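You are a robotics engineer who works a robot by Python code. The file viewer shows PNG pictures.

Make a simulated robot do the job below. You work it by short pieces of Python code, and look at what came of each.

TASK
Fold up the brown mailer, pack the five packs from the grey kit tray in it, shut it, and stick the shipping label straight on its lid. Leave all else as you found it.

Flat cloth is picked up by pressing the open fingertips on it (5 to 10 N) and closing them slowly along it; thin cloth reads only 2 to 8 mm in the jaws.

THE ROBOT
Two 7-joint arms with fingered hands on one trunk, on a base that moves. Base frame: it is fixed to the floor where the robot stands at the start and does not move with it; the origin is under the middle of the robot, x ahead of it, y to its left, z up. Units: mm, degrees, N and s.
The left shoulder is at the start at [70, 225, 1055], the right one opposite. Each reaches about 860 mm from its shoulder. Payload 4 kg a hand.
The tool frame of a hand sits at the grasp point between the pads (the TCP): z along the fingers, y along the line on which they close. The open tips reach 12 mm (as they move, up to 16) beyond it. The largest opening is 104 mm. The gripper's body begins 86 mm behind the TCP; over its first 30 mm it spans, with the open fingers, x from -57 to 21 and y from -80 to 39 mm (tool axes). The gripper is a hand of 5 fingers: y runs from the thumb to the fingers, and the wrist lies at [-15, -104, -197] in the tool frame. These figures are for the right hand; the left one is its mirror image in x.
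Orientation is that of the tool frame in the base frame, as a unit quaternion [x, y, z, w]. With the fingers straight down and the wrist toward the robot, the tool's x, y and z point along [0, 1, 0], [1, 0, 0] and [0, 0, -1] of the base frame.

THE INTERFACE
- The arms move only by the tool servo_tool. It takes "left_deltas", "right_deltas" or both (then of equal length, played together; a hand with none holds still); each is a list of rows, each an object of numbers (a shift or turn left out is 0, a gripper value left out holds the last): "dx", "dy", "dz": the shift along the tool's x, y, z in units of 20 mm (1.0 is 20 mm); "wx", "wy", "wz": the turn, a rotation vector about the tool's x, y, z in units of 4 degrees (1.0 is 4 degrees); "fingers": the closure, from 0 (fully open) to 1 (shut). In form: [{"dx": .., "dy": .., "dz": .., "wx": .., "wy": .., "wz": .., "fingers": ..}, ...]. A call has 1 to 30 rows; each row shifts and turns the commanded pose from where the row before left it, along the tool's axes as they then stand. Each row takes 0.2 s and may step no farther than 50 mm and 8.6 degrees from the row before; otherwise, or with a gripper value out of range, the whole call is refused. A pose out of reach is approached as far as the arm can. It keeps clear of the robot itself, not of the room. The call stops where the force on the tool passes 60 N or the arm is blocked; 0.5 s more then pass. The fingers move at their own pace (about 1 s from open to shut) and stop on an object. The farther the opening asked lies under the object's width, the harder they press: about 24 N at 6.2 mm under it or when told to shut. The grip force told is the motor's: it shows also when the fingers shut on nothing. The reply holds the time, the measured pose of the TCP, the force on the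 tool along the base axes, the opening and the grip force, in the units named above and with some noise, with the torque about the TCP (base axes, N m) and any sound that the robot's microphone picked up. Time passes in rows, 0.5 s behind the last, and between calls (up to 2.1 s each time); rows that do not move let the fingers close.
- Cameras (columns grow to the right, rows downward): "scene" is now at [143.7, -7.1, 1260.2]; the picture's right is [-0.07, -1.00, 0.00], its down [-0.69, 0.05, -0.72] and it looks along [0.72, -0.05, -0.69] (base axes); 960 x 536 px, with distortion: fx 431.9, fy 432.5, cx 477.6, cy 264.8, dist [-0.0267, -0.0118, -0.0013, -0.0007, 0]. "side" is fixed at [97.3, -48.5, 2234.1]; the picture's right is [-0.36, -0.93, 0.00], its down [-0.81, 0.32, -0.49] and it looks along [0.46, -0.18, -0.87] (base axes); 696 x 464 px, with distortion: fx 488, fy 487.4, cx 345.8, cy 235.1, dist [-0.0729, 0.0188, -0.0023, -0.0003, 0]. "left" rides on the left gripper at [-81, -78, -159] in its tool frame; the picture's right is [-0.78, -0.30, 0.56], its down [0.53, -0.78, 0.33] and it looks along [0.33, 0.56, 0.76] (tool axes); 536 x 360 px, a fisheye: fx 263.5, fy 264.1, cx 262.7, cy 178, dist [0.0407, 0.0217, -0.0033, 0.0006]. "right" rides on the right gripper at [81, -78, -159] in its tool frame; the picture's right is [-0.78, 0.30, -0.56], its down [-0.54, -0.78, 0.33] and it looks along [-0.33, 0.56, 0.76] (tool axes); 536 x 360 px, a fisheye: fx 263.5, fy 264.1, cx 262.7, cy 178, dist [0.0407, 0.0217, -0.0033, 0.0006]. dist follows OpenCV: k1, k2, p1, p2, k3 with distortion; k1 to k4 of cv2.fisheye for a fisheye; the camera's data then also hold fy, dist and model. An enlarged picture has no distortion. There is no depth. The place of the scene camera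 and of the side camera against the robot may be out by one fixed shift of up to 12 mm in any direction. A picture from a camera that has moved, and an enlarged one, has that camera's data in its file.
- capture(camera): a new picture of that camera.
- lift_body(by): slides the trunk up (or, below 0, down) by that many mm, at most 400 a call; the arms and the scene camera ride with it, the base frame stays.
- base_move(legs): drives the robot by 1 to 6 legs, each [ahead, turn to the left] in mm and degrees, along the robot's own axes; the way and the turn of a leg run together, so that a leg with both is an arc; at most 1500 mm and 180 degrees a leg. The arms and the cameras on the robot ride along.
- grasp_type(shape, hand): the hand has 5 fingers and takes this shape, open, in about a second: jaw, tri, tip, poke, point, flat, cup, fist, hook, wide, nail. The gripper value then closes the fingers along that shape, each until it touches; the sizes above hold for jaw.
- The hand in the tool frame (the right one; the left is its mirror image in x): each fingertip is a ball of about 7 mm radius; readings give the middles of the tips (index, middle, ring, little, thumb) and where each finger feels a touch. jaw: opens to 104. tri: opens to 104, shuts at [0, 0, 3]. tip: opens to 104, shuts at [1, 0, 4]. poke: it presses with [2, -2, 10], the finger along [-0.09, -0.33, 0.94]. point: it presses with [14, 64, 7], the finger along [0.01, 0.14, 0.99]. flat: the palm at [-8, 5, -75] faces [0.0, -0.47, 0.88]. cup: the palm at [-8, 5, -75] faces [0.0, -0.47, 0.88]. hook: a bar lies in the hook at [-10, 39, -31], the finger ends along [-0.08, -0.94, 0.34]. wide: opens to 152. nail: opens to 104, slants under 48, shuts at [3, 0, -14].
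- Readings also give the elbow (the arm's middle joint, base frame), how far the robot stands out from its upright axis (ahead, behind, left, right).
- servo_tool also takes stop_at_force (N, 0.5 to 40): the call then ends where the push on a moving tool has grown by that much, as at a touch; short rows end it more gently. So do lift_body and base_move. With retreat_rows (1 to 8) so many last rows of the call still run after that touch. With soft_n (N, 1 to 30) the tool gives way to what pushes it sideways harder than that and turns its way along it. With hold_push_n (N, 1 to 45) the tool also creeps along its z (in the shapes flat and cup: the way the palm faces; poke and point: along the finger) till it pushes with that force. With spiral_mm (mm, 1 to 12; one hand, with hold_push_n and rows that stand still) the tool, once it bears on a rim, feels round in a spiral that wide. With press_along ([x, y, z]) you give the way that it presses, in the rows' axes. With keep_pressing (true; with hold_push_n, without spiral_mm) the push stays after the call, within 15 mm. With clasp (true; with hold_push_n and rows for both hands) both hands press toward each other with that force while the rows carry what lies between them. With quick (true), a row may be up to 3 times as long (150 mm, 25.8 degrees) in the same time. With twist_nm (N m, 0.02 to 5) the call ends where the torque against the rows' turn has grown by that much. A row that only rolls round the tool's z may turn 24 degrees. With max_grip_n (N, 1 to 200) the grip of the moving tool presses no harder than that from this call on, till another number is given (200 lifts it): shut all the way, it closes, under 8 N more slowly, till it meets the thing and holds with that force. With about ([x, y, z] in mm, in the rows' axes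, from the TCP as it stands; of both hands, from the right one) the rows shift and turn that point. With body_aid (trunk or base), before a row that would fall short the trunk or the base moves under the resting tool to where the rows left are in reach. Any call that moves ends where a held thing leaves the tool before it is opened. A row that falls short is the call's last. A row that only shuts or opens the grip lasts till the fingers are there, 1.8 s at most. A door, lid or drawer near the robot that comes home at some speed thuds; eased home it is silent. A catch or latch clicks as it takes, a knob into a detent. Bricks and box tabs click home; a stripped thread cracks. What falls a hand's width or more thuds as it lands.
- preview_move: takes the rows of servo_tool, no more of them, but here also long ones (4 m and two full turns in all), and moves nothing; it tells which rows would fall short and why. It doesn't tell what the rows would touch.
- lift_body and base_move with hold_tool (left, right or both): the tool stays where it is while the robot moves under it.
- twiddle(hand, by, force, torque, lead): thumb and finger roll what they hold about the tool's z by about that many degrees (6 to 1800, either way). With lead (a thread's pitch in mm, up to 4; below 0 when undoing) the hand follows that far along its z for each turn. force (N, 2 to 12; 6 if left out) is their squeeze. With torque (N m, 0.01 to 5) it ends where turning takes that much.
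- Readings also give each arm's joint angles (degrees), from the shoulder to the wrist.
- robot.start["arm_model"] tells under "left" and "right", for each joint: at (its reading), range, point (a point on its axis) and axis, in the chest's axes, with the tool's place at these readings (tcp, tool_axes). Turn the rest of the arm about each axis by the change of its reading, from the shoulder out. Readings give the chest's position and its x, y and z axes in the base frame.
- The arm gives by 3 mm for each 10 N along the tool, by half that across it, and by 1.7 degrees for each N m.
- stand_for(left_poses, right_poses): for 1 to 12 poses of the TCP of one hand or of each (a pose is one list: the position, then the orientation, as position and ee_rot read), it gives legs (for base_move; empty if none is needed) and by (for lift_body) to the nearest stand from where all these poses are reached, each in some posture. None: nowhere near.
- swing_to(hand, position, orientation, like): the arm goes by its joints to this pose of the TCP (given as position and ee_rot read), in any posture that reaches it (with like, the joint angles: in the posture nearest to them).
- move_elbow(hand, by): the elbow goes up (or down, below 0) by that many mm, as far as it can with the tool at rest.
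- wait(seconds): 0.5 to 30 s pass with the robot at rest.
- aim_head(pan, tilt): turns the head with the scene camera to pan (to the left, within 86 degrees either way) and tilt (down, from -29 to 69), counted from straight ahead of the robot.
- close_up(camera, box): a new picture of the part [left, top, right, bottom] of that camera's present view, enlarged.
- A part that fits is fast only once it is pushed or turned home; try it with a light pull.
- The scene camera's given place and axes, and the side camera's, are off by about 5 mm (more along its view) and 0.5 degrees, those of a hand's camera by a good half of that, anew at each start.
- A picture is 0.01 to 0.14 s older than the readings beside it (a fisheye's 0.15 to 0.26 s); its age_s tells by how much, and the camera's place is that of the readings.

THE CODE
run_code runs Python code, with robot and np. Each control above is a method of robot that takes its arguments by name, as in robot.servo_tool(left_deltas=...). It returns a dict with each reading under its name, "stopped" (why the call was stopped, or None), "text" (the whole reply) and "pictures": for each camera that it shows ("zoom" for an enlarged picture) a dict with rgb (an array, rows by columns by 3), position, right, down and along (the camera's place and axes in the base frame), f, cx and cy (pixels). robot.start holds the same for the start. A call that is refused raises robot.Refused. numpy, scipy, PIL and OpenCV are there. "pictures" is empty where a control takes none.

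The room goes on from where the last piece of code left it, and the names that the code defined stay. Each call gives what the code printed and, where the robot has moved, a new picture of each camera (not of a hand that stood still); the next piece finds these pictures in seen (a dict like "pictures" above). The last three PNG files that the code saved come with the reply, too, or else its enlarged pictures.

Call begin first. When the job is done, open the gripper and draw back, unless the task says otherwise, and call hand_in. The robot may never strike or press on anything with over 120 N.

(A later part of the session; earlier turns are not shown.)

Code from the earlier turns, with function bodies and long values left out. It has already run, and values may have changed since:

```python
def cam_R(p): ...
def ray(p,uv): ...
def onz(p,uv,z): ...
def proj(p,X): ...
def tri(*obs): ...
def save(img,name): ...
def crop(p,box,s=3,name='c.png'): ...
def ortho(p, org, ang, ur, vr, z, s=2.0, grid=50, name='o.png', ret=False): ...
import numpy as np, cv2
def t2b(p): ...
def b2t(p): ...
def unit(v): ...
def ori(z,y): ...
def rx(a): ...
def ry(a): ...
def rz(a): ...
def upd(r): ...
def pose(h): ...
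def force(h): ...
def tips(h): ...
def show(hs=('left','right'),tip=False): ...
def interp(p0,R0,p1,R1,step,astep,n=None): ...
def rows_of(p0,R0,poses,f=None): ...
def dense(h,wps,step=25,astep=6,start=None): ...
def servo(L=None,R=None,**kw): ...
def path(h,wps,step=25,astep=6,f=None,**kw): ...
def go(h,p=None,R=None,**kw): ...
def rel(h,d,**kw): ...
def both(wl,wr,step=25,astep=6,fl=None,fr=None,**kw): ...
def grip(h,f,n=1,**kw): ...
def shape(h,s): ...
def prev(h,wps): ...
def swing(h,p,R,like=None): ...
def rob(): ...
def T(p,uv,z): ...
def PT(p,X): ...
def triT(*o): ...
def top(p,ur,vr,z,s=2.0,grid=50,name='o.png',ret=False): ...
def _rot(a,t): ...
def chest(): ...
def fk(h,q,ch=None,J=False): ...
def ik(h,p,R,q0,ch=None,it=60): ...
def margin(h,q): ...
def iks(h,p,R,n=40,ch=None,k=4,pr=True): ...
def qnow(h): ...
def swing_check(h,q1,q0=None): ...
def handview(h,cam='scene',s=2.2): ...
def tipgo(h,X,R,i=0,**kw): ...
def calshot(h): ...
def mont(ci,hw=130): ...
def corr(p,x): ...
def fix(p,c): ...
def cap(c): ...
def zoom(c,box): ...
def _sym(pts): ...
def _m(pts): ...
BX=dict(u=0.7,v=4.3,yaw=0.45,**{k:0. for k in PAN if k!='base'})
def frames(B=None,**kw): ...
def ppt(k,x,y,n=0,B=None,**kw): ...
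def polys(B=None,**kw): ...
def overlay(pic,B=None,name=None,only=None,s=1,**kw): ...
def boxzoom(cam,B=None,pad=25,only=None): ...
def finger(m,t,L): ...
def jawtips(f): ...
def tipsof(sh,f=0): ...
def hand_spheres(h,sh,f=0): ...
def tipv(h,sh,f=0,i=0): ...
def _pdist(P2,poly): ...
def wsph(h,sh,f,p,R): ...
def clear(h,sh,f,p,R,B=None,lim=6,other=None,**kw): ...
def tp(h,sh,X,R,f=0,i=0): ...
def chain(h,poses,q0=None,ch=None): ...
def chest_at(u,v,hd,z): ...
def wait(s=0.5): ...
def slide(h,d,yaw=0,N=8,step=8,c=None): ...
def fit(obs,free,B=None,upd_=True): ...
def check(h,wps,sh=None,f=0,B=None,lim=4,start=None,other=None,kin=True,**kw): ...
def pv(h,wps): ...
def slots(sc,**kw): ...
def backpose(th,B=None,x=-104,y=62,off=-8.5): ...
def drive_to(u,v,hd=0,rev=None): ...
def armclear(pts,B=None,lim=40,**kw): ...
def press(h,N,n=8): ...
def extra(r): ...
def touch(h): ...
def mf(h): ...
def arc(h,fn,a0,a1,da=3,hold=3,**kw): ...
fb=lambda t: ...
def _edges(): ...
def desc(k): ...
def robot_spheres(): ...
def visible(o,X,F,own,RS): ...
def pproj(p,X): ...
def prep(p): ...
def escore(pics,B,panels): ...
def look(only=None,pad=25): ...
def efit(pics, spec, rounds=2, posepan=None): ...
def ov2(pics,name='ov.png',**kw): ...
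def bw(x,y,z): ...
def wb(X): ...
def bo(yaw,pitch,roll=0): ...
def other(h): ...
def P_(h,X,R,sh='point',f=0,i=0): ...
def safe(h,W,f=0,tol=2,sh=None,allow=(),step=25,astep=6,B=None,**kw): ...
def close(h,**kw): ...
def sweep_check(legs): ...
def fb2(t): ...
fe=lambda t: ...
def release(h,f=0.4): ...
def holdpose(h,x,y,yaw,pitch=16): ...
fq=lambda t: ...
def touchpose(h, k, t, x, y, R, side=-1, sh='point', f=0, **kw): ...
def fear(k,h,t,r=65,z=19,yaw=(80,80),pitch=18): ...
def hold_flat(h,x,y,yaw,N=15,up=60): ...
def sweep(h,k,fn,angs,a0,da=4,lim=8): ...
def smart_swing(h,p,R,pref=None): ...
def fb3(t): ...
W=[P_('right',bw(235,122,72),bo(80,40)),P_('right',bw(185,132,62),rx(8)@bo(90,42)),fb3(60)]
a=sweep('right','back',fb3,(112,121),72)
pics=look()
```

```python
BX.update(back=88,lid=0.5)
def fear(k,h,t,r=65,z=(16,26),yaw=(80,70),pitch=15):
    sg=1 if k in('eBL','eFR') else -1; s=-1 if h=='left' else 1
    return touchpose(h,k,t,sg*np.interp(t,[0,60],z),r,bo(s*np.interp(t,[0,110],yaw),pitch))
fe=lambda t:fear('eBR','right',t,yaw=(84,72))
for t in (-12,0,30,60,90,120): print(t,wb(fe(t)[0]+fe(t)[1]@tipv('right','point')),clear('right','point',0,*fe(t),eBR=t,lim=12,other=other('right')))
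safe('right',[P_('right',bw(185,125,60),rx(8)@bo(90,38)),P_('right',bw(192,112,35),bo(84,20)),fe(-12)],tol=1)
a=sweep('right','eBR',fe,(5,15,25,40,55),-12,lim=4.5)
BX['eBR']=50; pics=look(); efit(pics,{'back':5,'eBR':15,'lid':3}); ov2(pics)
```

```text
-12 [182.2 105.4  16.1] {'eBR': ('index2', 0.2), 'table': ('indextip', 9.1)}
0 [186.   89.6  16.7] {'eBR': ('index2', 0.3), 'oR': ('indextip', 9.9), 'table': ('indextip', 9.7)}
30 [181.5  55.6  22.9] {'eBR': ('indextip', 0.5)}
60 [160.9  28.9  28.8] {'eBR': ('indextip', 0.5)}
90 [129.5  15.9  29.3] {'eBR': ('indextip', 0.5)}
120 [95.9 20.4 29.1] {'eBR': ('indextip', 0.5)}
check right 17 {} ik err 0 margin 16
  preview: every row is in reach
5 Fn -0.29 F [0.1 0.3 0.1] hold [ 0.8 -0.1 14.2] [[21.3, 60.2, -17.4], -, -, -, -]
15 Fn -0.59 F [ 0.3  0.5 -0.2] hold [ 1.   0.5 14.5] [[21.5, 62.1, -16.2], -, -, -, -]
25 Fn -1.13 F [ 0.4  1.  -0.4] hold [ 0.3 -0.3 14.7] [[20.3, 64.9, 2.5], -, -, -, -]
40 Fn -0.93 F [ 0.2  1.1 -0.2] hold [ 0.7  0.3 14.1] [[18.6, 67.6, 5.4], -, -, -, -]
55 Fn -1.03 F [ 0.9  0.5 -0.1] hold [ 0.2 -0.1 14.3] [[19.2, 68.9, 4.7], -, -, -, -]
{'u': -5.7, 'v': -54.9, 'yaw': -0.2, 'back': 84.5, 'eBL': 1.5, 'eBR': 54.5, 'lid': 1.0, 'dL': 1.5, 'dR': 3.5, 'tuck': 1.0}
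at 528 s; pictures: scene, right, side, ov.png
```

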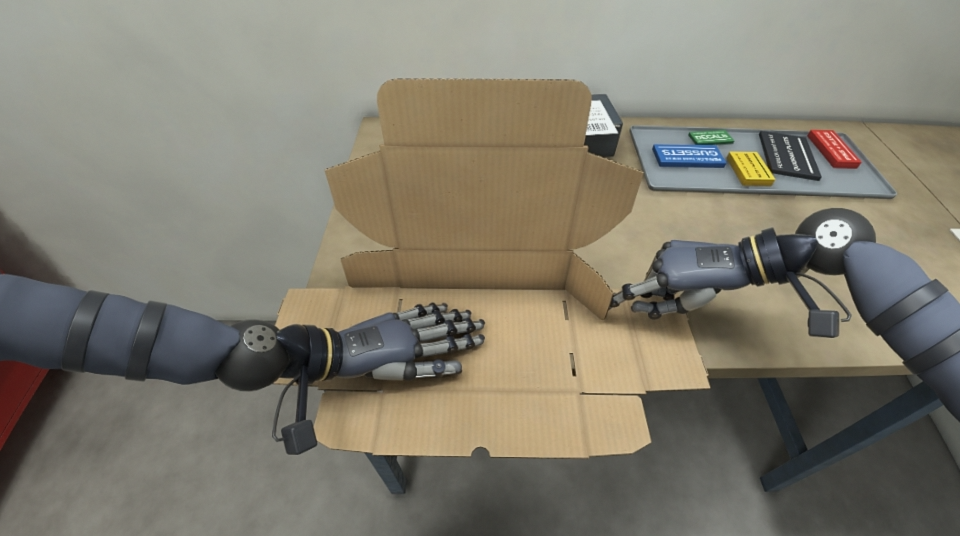

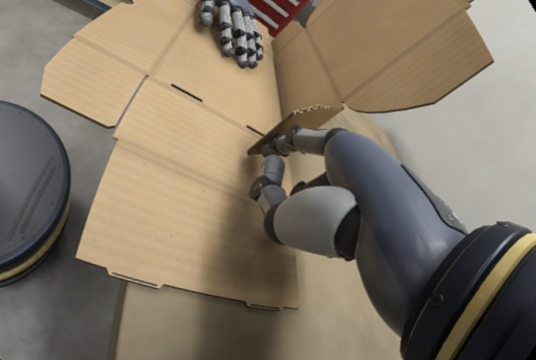

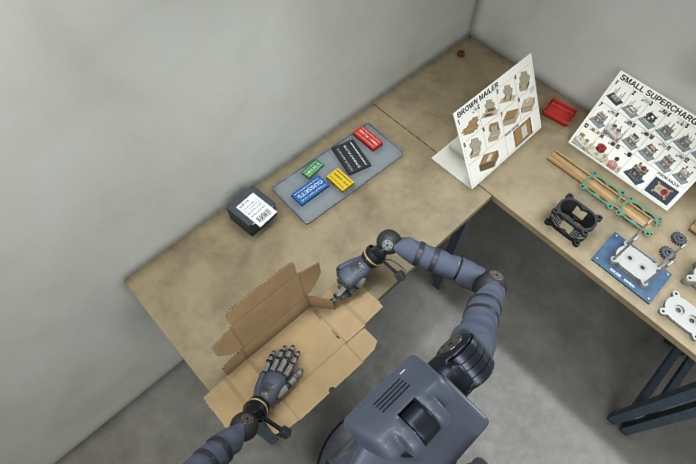

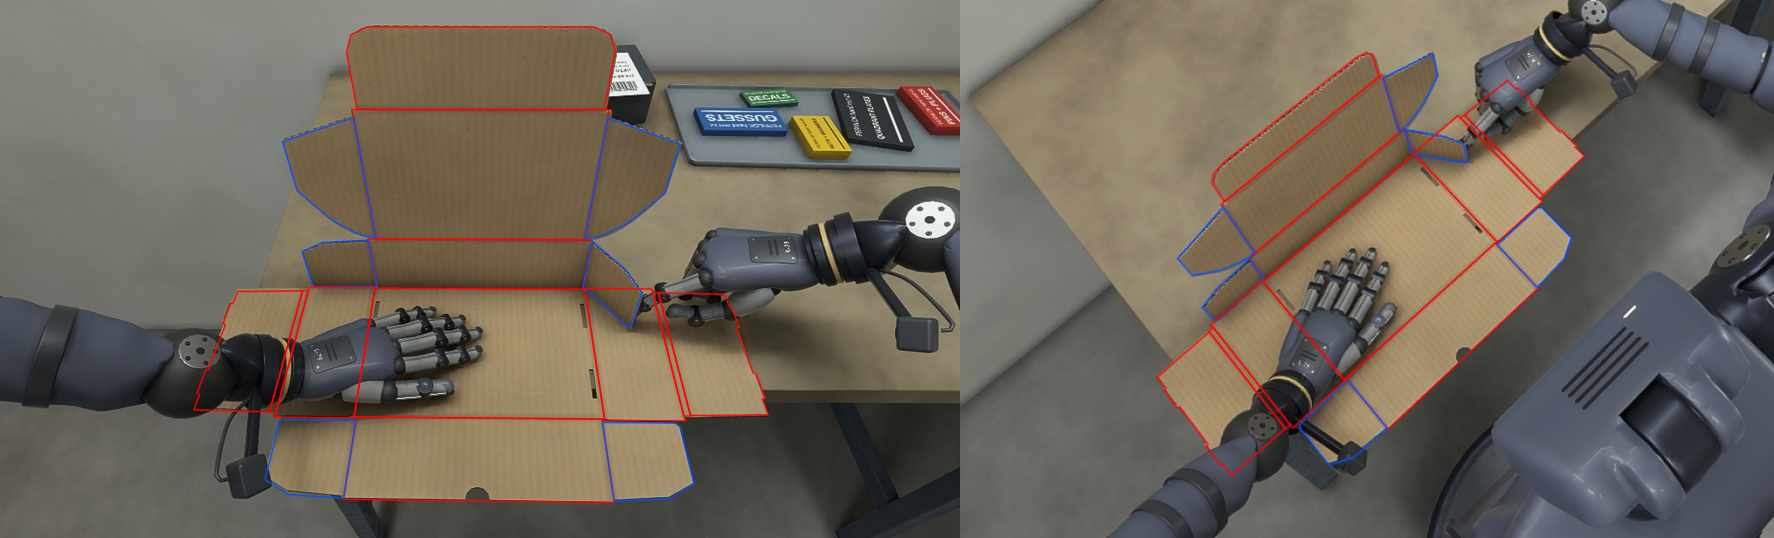

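```python
BX.update(back=88,lid=0.5)
fe=lambda t:touchpose('right','eBR',t,-np.interp(t,[55,100],[26,19]),65,bo(np.interp(t,[0,110],[84,72]),15))
a=sweep('right','eBR',fe,(80,100,120),55,lim=4.5); wait(1)
arc('right',fe,a,65)
BX['eBR']=90; pics=look(); efit(pics,{'back':5,'eBR':15,'lid':3}); ov2(pics)
```

```text
80 Fn -0.85 F [0.8 0.2 0.2] hold [ 1.2  0.5 14.6] [[18.8, 68.9, 5.3], -, -, -, -]
100 Fn -0.55 F [ 0.6  0.2 -0. ] hold [ 0.1 -0.3 14.4] [[18.5, 66.9, 5.8], -, -, -, -]
120 Fn -0.95 F [ 0.9 -0.3 -0. ] hold [ 0.2 -0.1 14.4] [[10.3, 69.0, 5.2], -, -, -, -]
{'u': -5.7, 'v': -54.9, 'yaw': -0.2, 'back': 81.5, 'eBL': 1.5, 'eBR': 82.5, 'lid': 1.5, 'dL': 1.5, 'dR': 3.5, 'tuck': 1.0}
at 540 s; pictures: scene, right, side, ov.png
```

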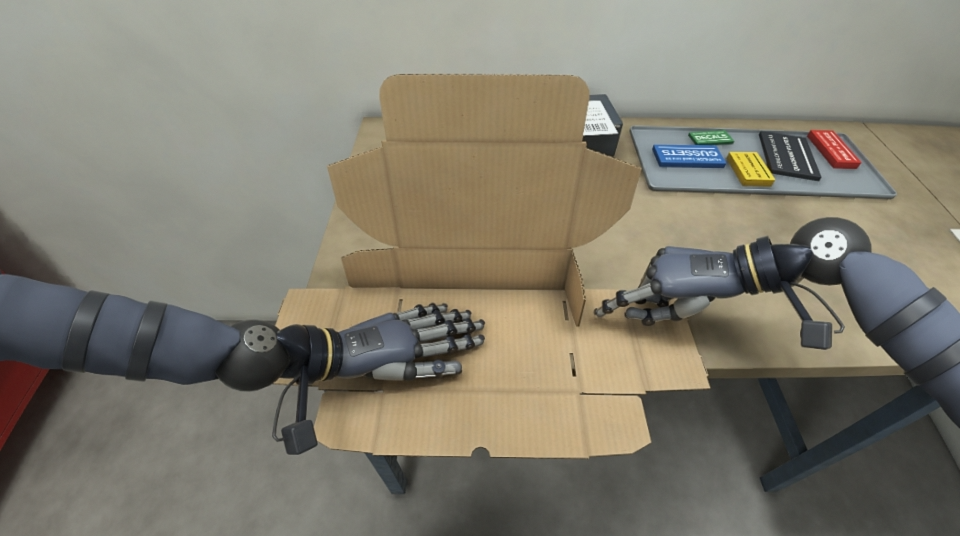

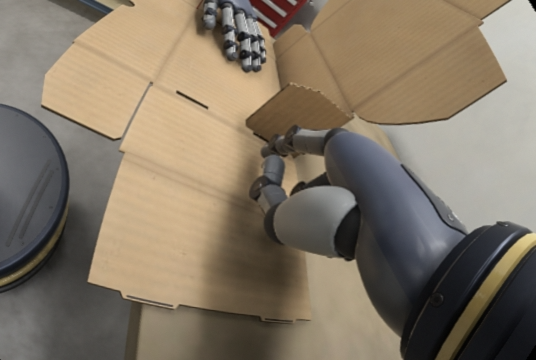

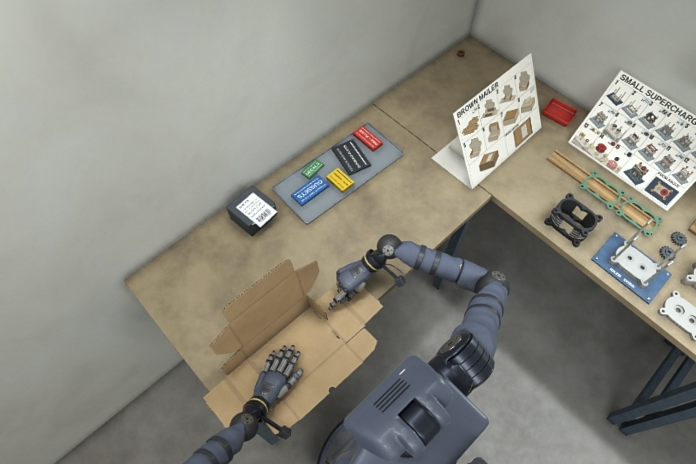

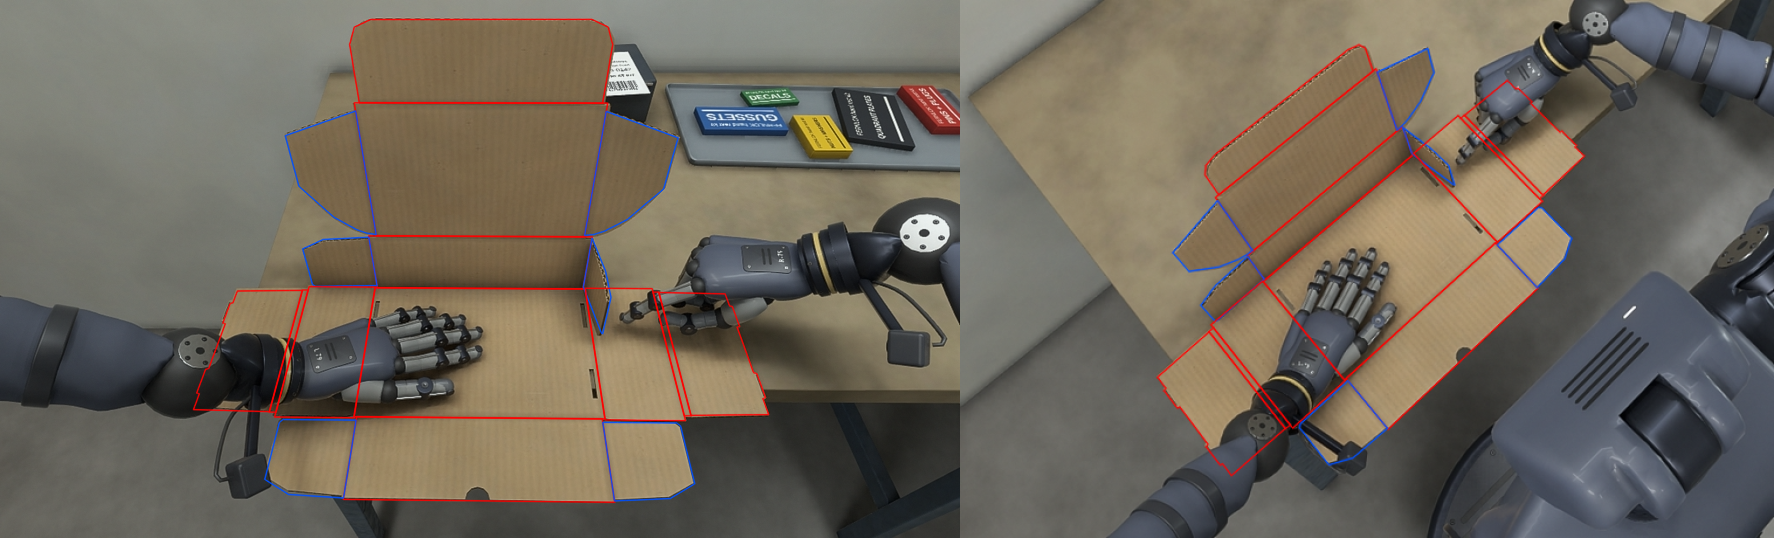

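```python
BX.update(back=82,lid=1)
safe('right',[P_('right',bw(200,0,70),bo(70,20)),P_('right',bw(270,-60,90),bo(60,30))])
rel('left',[0,0,25],step=6); p,R=pose('left')
safe('left',[(p+[-20,0,75],R)])
r=upd(robot.lift_body(by=50,hold_tool='both')); r=upd(robot.base_move(legs=[[-95,0]],hold_tool='both')); extra(r); print(r['stopped'],rob(),chest()[0])
RJ={'left':bo(-90,1),'right':bo(90,1)}
safe('left',[(bw(-60,0,100),RJ['left'])]); print(clear('left','jaw',0,*pose('left'),lim=20)); shape('left','jaw'); grip('left',0.3,4); show()
HL=(bw(-50,0,14),RJ['left'])
print(clear('left','jaw',0.3,*HL,lim=25,front=124))
def ff(t):
    return touchpose('right','front',t,-28,60,bo(35,np.interp(t,[0,60,125],[82,66,45])))
PS=[ff(t) for t in range(-12,126,17)]
for t,(p,R),c in zip(range(-12,126,17),PS,chain('right',PS)): print(t,clear('right','point',0,p,R,front=t,lim=15,other=('left','jaw',0.3,*HL)),'e%.0f m%.0f'%c[:2],np.round(c[4]))
pics=look(); efit(pics,{'pose':2,'back':4,'eBR':5}); ov2(pics)
```

```text
check right 17 {} ik err 0 margin 20
  preview: every row is in reach
check left 8 {} ik err 0 margin 0
  preview: every row is in reach
None [  -9.8 -583.5    0.2] [  -7.2 -584.5  368.6]
check left 8 {} ik err 0 margin 8
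  preview: every row is in reach
{}
L p [-63.4 -52.6 100.8] z [   2    0 -100] y [100   0   2] F [-0.3  0.6  0.1] open 74.3 grip 0.1 jaw q [ 110   24 -135   89  -21   34  105] elb [-360 -221  463]
R p [ 320.3 -131.    53.5] z [-43  24 -87] y [-75  44  49] F [-0.3  0.   0.5] open 0.1 grip 0.0 point q [-10  63   0  98 127 -54 -80] elb [ 509 -520  219]
{'base': ('thumbtip', 1.2), 'front': ('thumb1', 16.6), 'oL': ('thumbtip', 23.3), 'table': ('thumbtip', 3.2)}
-12 {'front': ('index2', 0.3)} e0 m15 [ 170. -353. -164.]
5 {'front': ('indextip', 0.5)} e0 m15 [ 171. -360. -140.]
22 {'front': ('indextip', 0.5)} e0 m16 [ 177. -366. -104.]
39 {'front': ('indextip', 0.5)} e0 m17 [ 182. -367.  -69.]
56 {'front': ('indextip', 0.5)} e0 m20 [ 186. -361.  -36.]
73 {'front': ('indextip', 0.5)} e0 m25 [ 190. -352.   -3.]
90 {'front': ('indextip', 0.5)} e0 m31 [ 193. -338.   26.]
107 {'front': ('indextip', 0.5)} e0 m28 [ 194. -322.   51.]
124 {'front': ('indextip', 0.5), 'eFR': ('little1', 14.5)} e0 m26 [ 194. -305.   71.]
{'u': -7.8, 'v': -54.1, 'yaw': -0.6, 'back': 84.5, 'eBL': 1.5, 'eBR': 82.5, 'lid': 1.0, 'dL': 1.5, 'dR': 3.5, 'tuck': 1.0}
at 553 s; pictures: scene, right, left, side, ov.png
```

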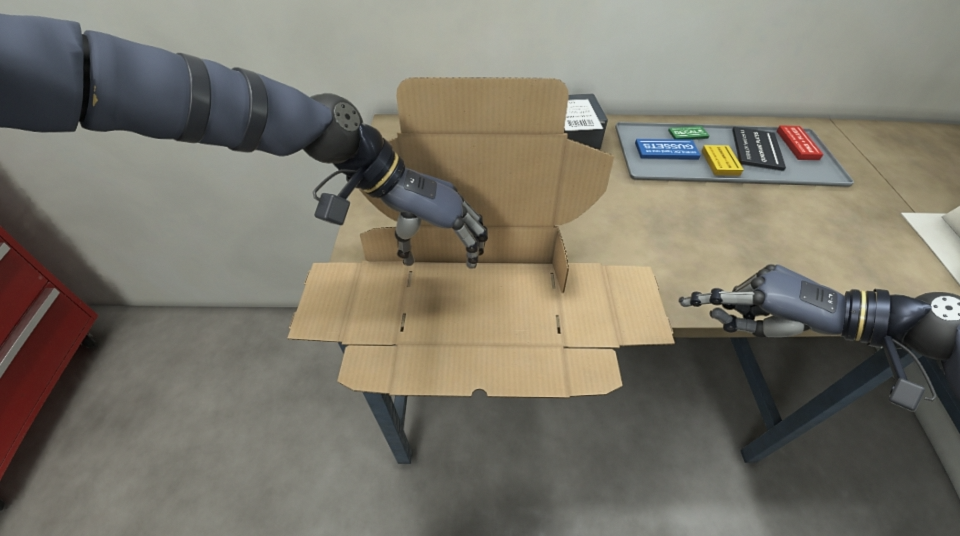

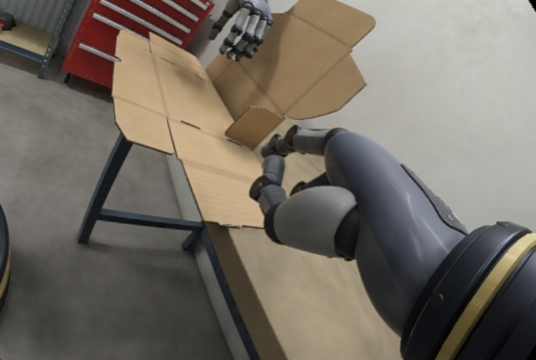

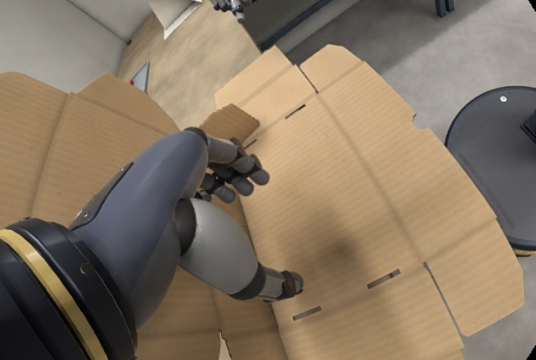

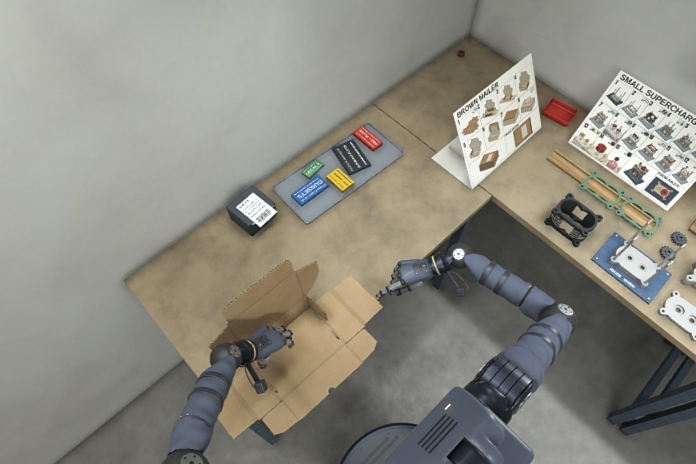

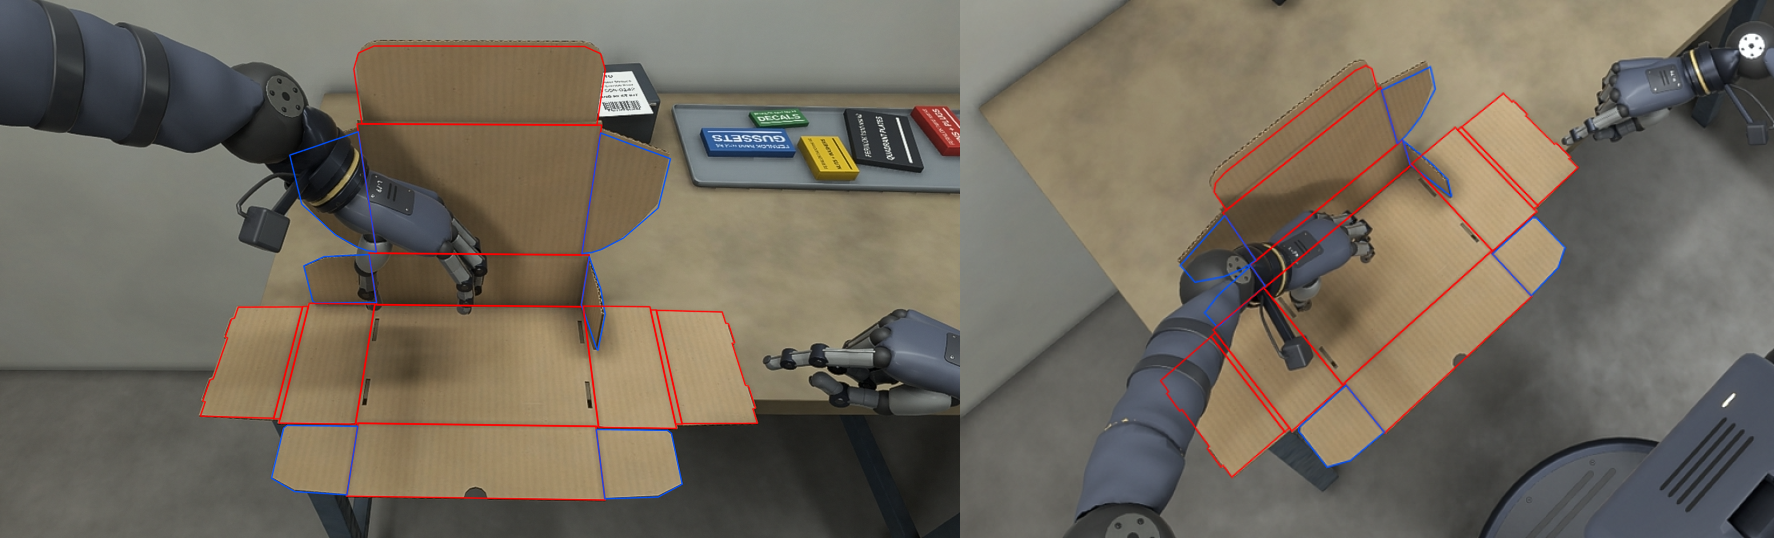

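```python
BX.update(back=82.5,u=-7)
r=upd(robot.move_elbow(hand='left',by=-120)); extra(r)
def hold_jaw(h,x,y,f=0.3,N=20,yaw=90):
    R=bo(-yaw if h=='left' else yaw,1)
    safe(h,[(bw(x,y,24),R)],f=f)
    rel(h,[0,0,-16],step=3,stop_at_force=3); press(h,N,10); show(h); print(touch(h))
hold_jaw('left',-30,-2)
p,R=ff(-15)
safe('right',[P_('right',bw(200,-190,50),bo(45,55)),P_('right',bw(60,-205,-20),bo(35,80)),(p,R)]); show('right')
a=sweep('right','front',ff,(10,25,45,70,95,110,122),-15,lim=8); wait(1)
arc('right',ff,a,65,da=3)
BX['front']=86; pics=look(); efit(pics,{'pose':2,'front':10,'eFL':5,'eFR':5}); ov2(pics)
```

```text
check left 9 {} ik err 0 margin 39
  preview: every row is in reach
STOPPED: stopped in row 5 (left hand): the force on the tool changed by as much as was asked; the commanded pose now lies on the row's line, as far along as the tool got
L p [-37.4 -55.5  14.2] z [   1    1 -100] y [100  -1   1] F [-1.7 -1.9 20.6] open 72.6 grip 0.0 jaw q [ 78  29 -98  82 -70  46 129] elb [-379 -224  298]
[-, [8.0, 43.7, 12.1], -, -, [-4.0, -50.8, 11.8]]
check right 44 {} ik err 0 margin 14
  preview: every row is in reach
R p [  36.2 -186.   -92.3] z [-56  82 -14] y [-7 11 99] F [-0.1 -0.8 -0.1] open 0.1 grip 0.0 point q [ -14   -1   -8   66  153  -71 -160] elb [ 210 -578   38]
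10 Fn -1.82 F [-0.1 -0.7 -1.7] hold [-2.6 -0.9 19.4] [[9.7, 69.0, -3.0], -, -, -, -]
25 Fn -4.74 F [-0.1 -2.  -4.3] hold [-2.4 -0.9 19.8] [[9.3, 68.6, -2.9], -, -, -, -]
45 Fn -5.23 F [ 1.1 -1.7 -5.7] hold [-2.8 -0.6 19.5] [[9.7, 68.5, 4.4], -, -, -, -]
70 Fn -4.12 F [-1.2 -3.7 -1.9] hold [-1.6  0.1 19. ] [[11.4, 71.0, 4.0], -, -, -, -]
95 Fn -3.78 F [-0.7 -3.8  0.3] hold [-1.3  0.3 20.5] [[9.9, 69.3, 5.2], -, -, -, -]
110 Fn -3.64 F [-1.1 -3.5  1. ] hold [-1.6  0.5 20.4] [[9.9, 69.9, 4.7], -, -, -, -]
122 Fn -3.78 F [-0.8 -4.   0.8] hold [-2.5  0.8 20.4] [[9.7, 67.7, 5.4], -, -, -, -]
{'u': -7.2, 'v': -52.9, 'yaw': -0.1, 'back': 82.5, 'front': 87.0, 'eBL': 1.5, 'eBR': 82.5, 'eFR': -2.0, 'eFL': -0.5, 'lid': 1.0, 'dL': 1.5, 'dR': 3.5, 'tuck': 1.0}
at 584 s; pictures: scene, right, left, side, ov.png
```

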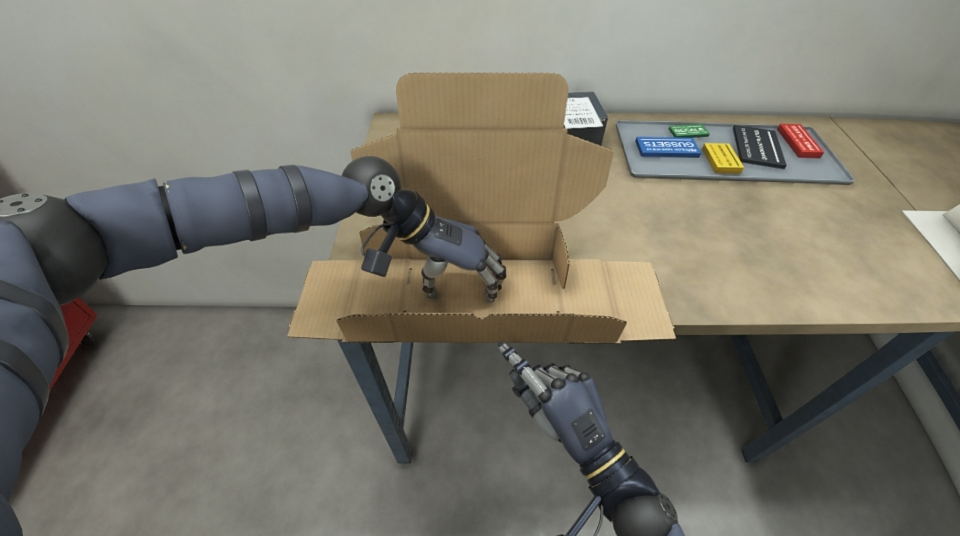

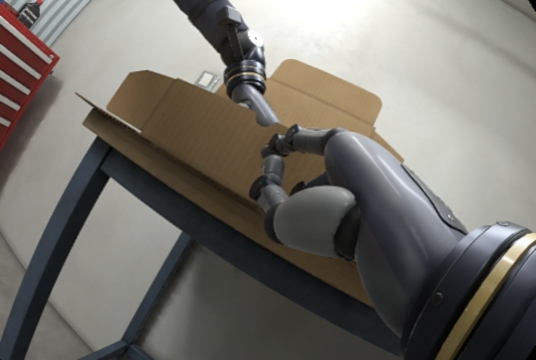

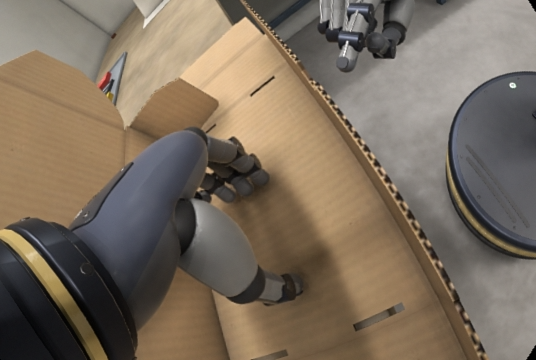

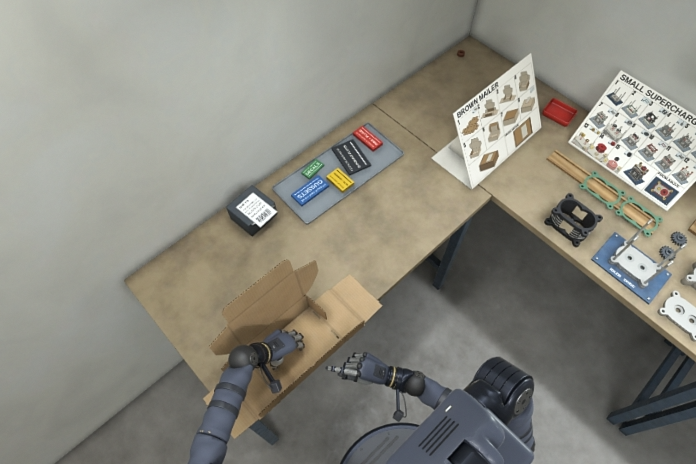

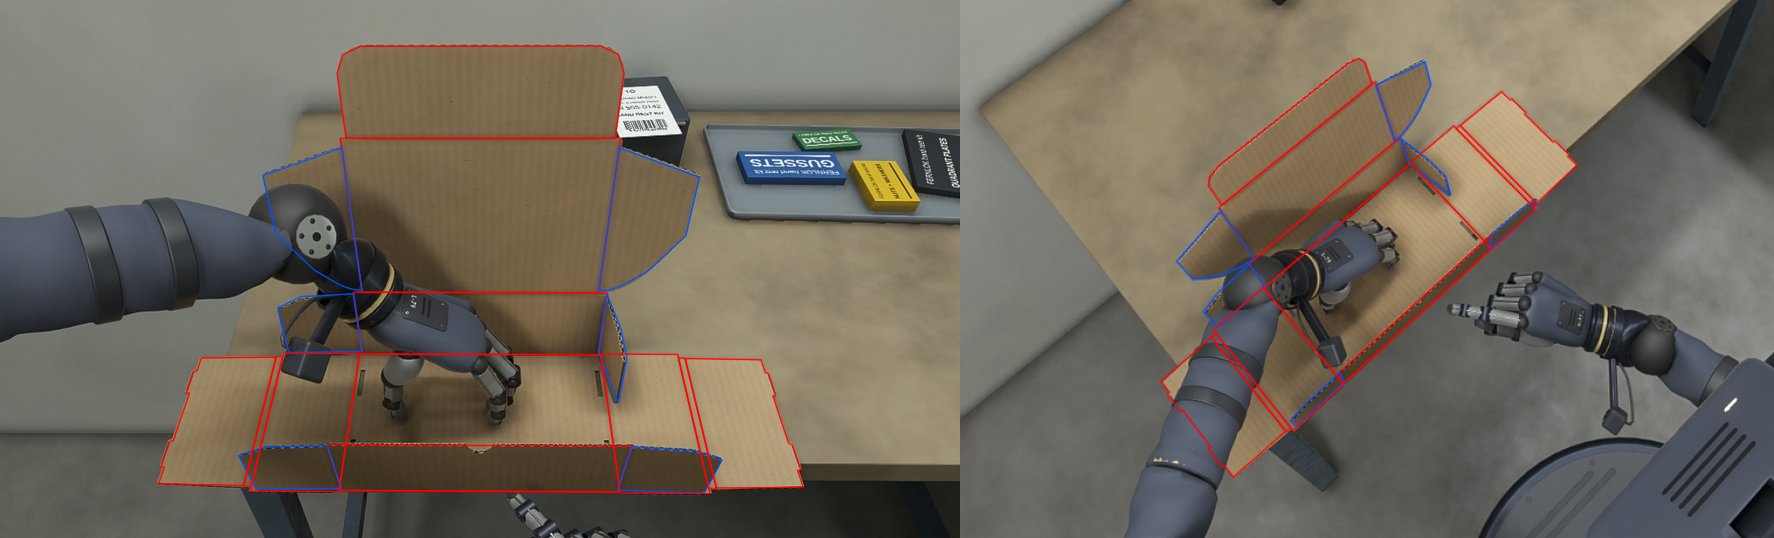

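```python
a=sweep('right','front',ff,(110,125),65,lim=8); wait(1); arc('right',ff,a,68,da=3)
BX['front']=90; pics=look(); efit(pics,{'front':5},rounds=1)
BX.update(eFL=0,eFR=0)
fe=lambda t:touchpose('right','eFR',t,np.interp(t,[0,40,100],[16,21,19]),65,bo(np.interp(t,[0,110],[45,70]),15))
for t in (-12,0,30,60,90,122): print(t,wb(fe(t)[0]+fe(t)[1]@tipv('right','point')),clear('right','point',0,*fe(t),eFR=t,lim=12,other=other('right')))
safe('right',[P_('right',bw(120,-140,50),bo(40,45)),P_('right',bw(185,-125,25),bo(45,20)),fe(-12)],tol=1); show('right')
a=sweep('right','eFR',fe,(5,15,25,45,70,100,121),-12,lim=4.5); wait(1)
arc('right',fe,a,62)
BX['eFR']=84; pics=look(); efit(pics,{'front':5,'eFR':12,'back':3,'eBR':4}); ov2(pics)
```

```text
110 Fn -1.95 F [-0.3 -2.1 -0.1] hold [ 0.5 -0.1 19.3] [[9.7, 69.4, 5.2], -, -, -, -]
125 Fn -3.90 F [ 0.2 -4.1  0.9] hold [ 0.3 -0.2 19.1] [[10.9, 68.2, 4.8], -, -, -, -]
{'u': -7.2, 'v': -52.9, 'yaw': -0.1, 'back': 82.5, 'front': 94.5, 'eBL': 1.5, 'eBR': 82.5, 'eFR': -2.0, 'eFL': -0.5, 'lid': 1.0, 'dL': 1.5, 'dR': 3.5, 'tuck': 1.0}
-12 [ 182.8 -100.5   18.7] {'eFR': ('indextip', 0.5)}
0 [186.  -87.2  17.6] {'eFR': ('indextip', 0.5), 'oR': ('indextip', 9.7)}
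30 [181.5 -53.4  18.7] {'eFR': ('indextip', 0.5), 'oR': ('indextip', 9.7)}
60 [160.9 -26.5  17.2] {'eFR': ('indextip', 0.5), 'oR': ('indextip', 8.2), 'table': ('indextip', 10.2)}
90 [129.5 -13.7  15.2] {'base': ('indextip', 7.4), 'eFR': ('indextip', 0.5), 'oR': ('indextip', 6.2), 'table': ('indextip', 8.2)}
122 [ 93.8 -19.1  15.3] {'base': ('indextip', 6.3), 'eFR': ('indextip', 0.5), 'table': ('indextip', 8.3)}
check right 23 {} ik err 0 margin 0
  preview: every row is in reach
R p [ 230.  -189.6   -4.4] z [-18  18 -97] y [-68  68  26] F [-1.2  0.2  0.3] open 0.0 grip 0.0 point q [-19  61  -8 124  68 -34 -21] elb [ 503 -547  202]
5 Fn -0.21 F [-0.2 -0.2 -0.1] hold [ 0.2 -0.5 19.8] -
15 Fn -0.38 F [ 0.  -0.4 -0. ] hold [ 0.2 -0.2 19.6] [[9.9, 69.6, 5.0], -, -, -, -]
25 Fn -1.01 F [ 0.8 -0.8 -0.2] hold [ 0.3  0.  19.4] [[9.9, 70.1, 4.7], -, -, -, -]
45 Fn -1.23 F [ 0.7 -1.   0.3] hold [-0.1 -0.4 19.4] [[9.9, 69.6, 4.6], -, -, -, -]
70 Fn -0.69 F [ 0.5 -0.5  0.2] hold [-0.3 -0.4 19.5] [[10.4, 70.3, 4.8], -, -, -, -]
100 Fn -0.32 F [ 0.3 -0.  -0. ] hold [ 0.2 -0.5 19.6] [[17.7, 68.5, 5.3], -, -, -, -]
121 Fn -0.90 F [ 0.9  0.2 -0.1] hold [-0.1 -0.4 19.4] [[18.0, 68.5, 6.3], -, -, -, -]
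{'u': -7.2, 'v': -52.9, 'yaw': -0.1, 'back': 84.5, 'front': 89.0, 'eBL': 1.5, 'eBR': 83.0, 'eFR': 85.5, 'lid': 1.0, 'dL': 1.5, 'dR': 3.5, 'tuck': 1.0}
at 617 s; pictures: scene, right, side, ov.png
```

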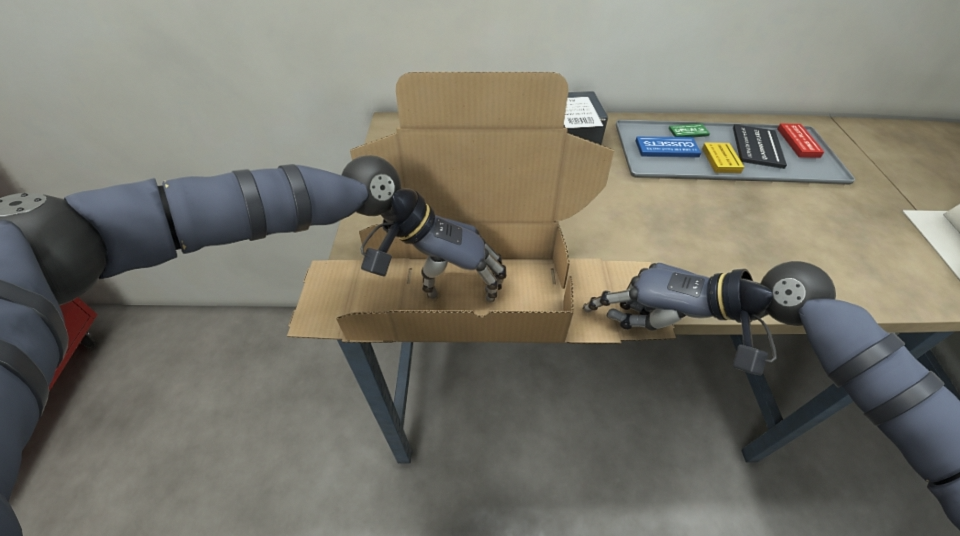

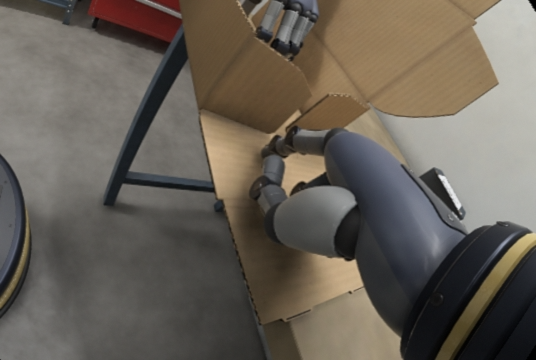

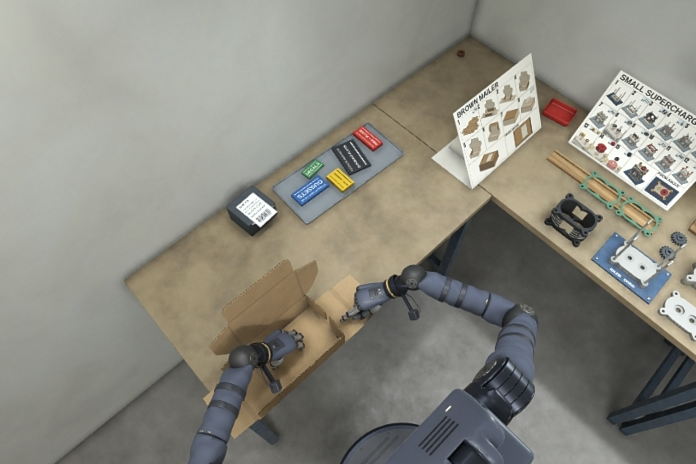

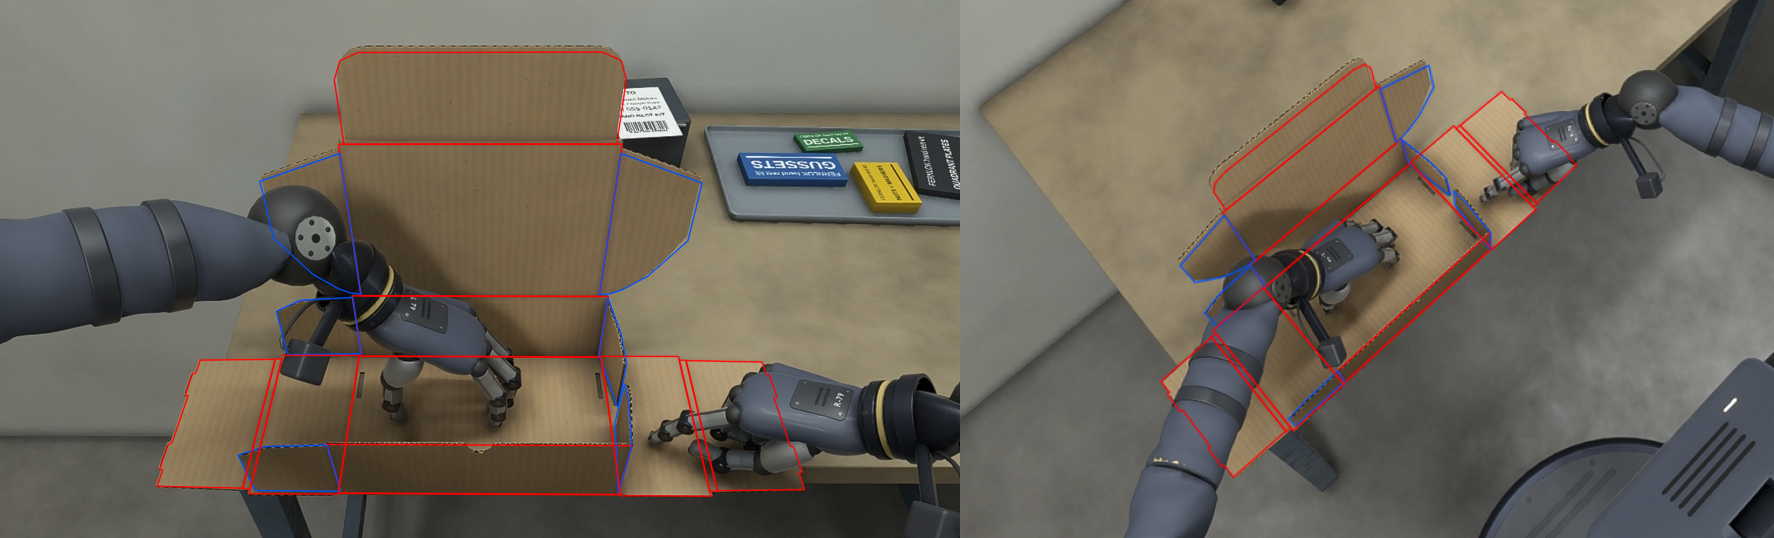

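```python
BX.update(back=82.5,front=88.5)
rel('left',[0,0,12],step=6); hold_jaw('left',-52,-2,N=20)
Rq=bo(85,55)
X=ppt('eBR',-74,46); print('ear top',wb(X))
xe=wb(X); pe=lambda z:P_('right',bw(xe[0]-5,xe[1]-2,z),Rq)
safe('right',[P_('right',bw(190,-20,60),bo(75,25)),P_('right',bw(170,20,115),Rq),pe(104)])
for z in (94,90,87,84):
    go('right',*pe(z),step=3); servo(R=[{}]*3); print(z,mf('right'),touch('right'))
    if np.linalg.norm(mf('right'))>4: break
pics=look(); B0=dict(BX); 
def fit_back(pics,lo=-8,hi=8):
    g=BX['back']+np.arange(lo,hi+.1,.5); BX['back']=float(g[np.argmax([escore(pics,dict(BX,back=a),['tuck','dL','dR','eBL','lid']) for a in g])]); print('back',BX['back'])
fit_back(pics,-3,11); wait(4)
go('right',*pe(104),step=2)
pics=look(); fit_back(pics); efit(pics,{'pose':1.5,'eBR':8}); ov2(pics)
```

```text
check left 3 {'base': ('thumbtip', 5.1, 0), 'table': ('thumbtip', 7.1, 0)} ik err 0 margin 43
  preview: every row is in reach
STOPPED: stopped in row 5 (left hand): the force on the tool changed by as much as was asked; the commanded pose now lies on the row's line, as far along as the tool got
L p [-57.1 -55.9  15.7] z [   1    1 -100] y [100   0   1] F [-0.5 -0.9 21.4] open 75.0 grip 0.0 jaw q [ 77  32 -98  83 -70  46 127] elb [-391 -231  296]
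[-, [6.0, 44.3, 11.8], -, -, [-4.1, -51.1, 10.6]]
ear top [126.6  44.4  80.3]
check right 20 {} ik err 0 margin 22
  preview: every row is in reach
94 [ 0.2 -0.   0.1] -
90 [-0.1 -0.2  0.5] -
87 [-0.  -0.3  1.5] [[12.4, 56.3, -2.8], -, -, -, -]
84 [-0.2 -0.8  2.8] [[13.1, 57.3, -6.1], -, -, -, -]
back 86.0
back 86.5
{'u': -6.9, 'v': -52.6, 'yaw': 0.2, 'back': 86.5, 'front': 88.5, 'eBL': 1.5, 'eBR': 74.5, 'eFR': 85.5, 'lid': 1.0, 'dL': 1.5, 'dR': 3.5, 'tuck': 1.0}
at 640 s; pictures: scene, right, left, side, ov.png
```

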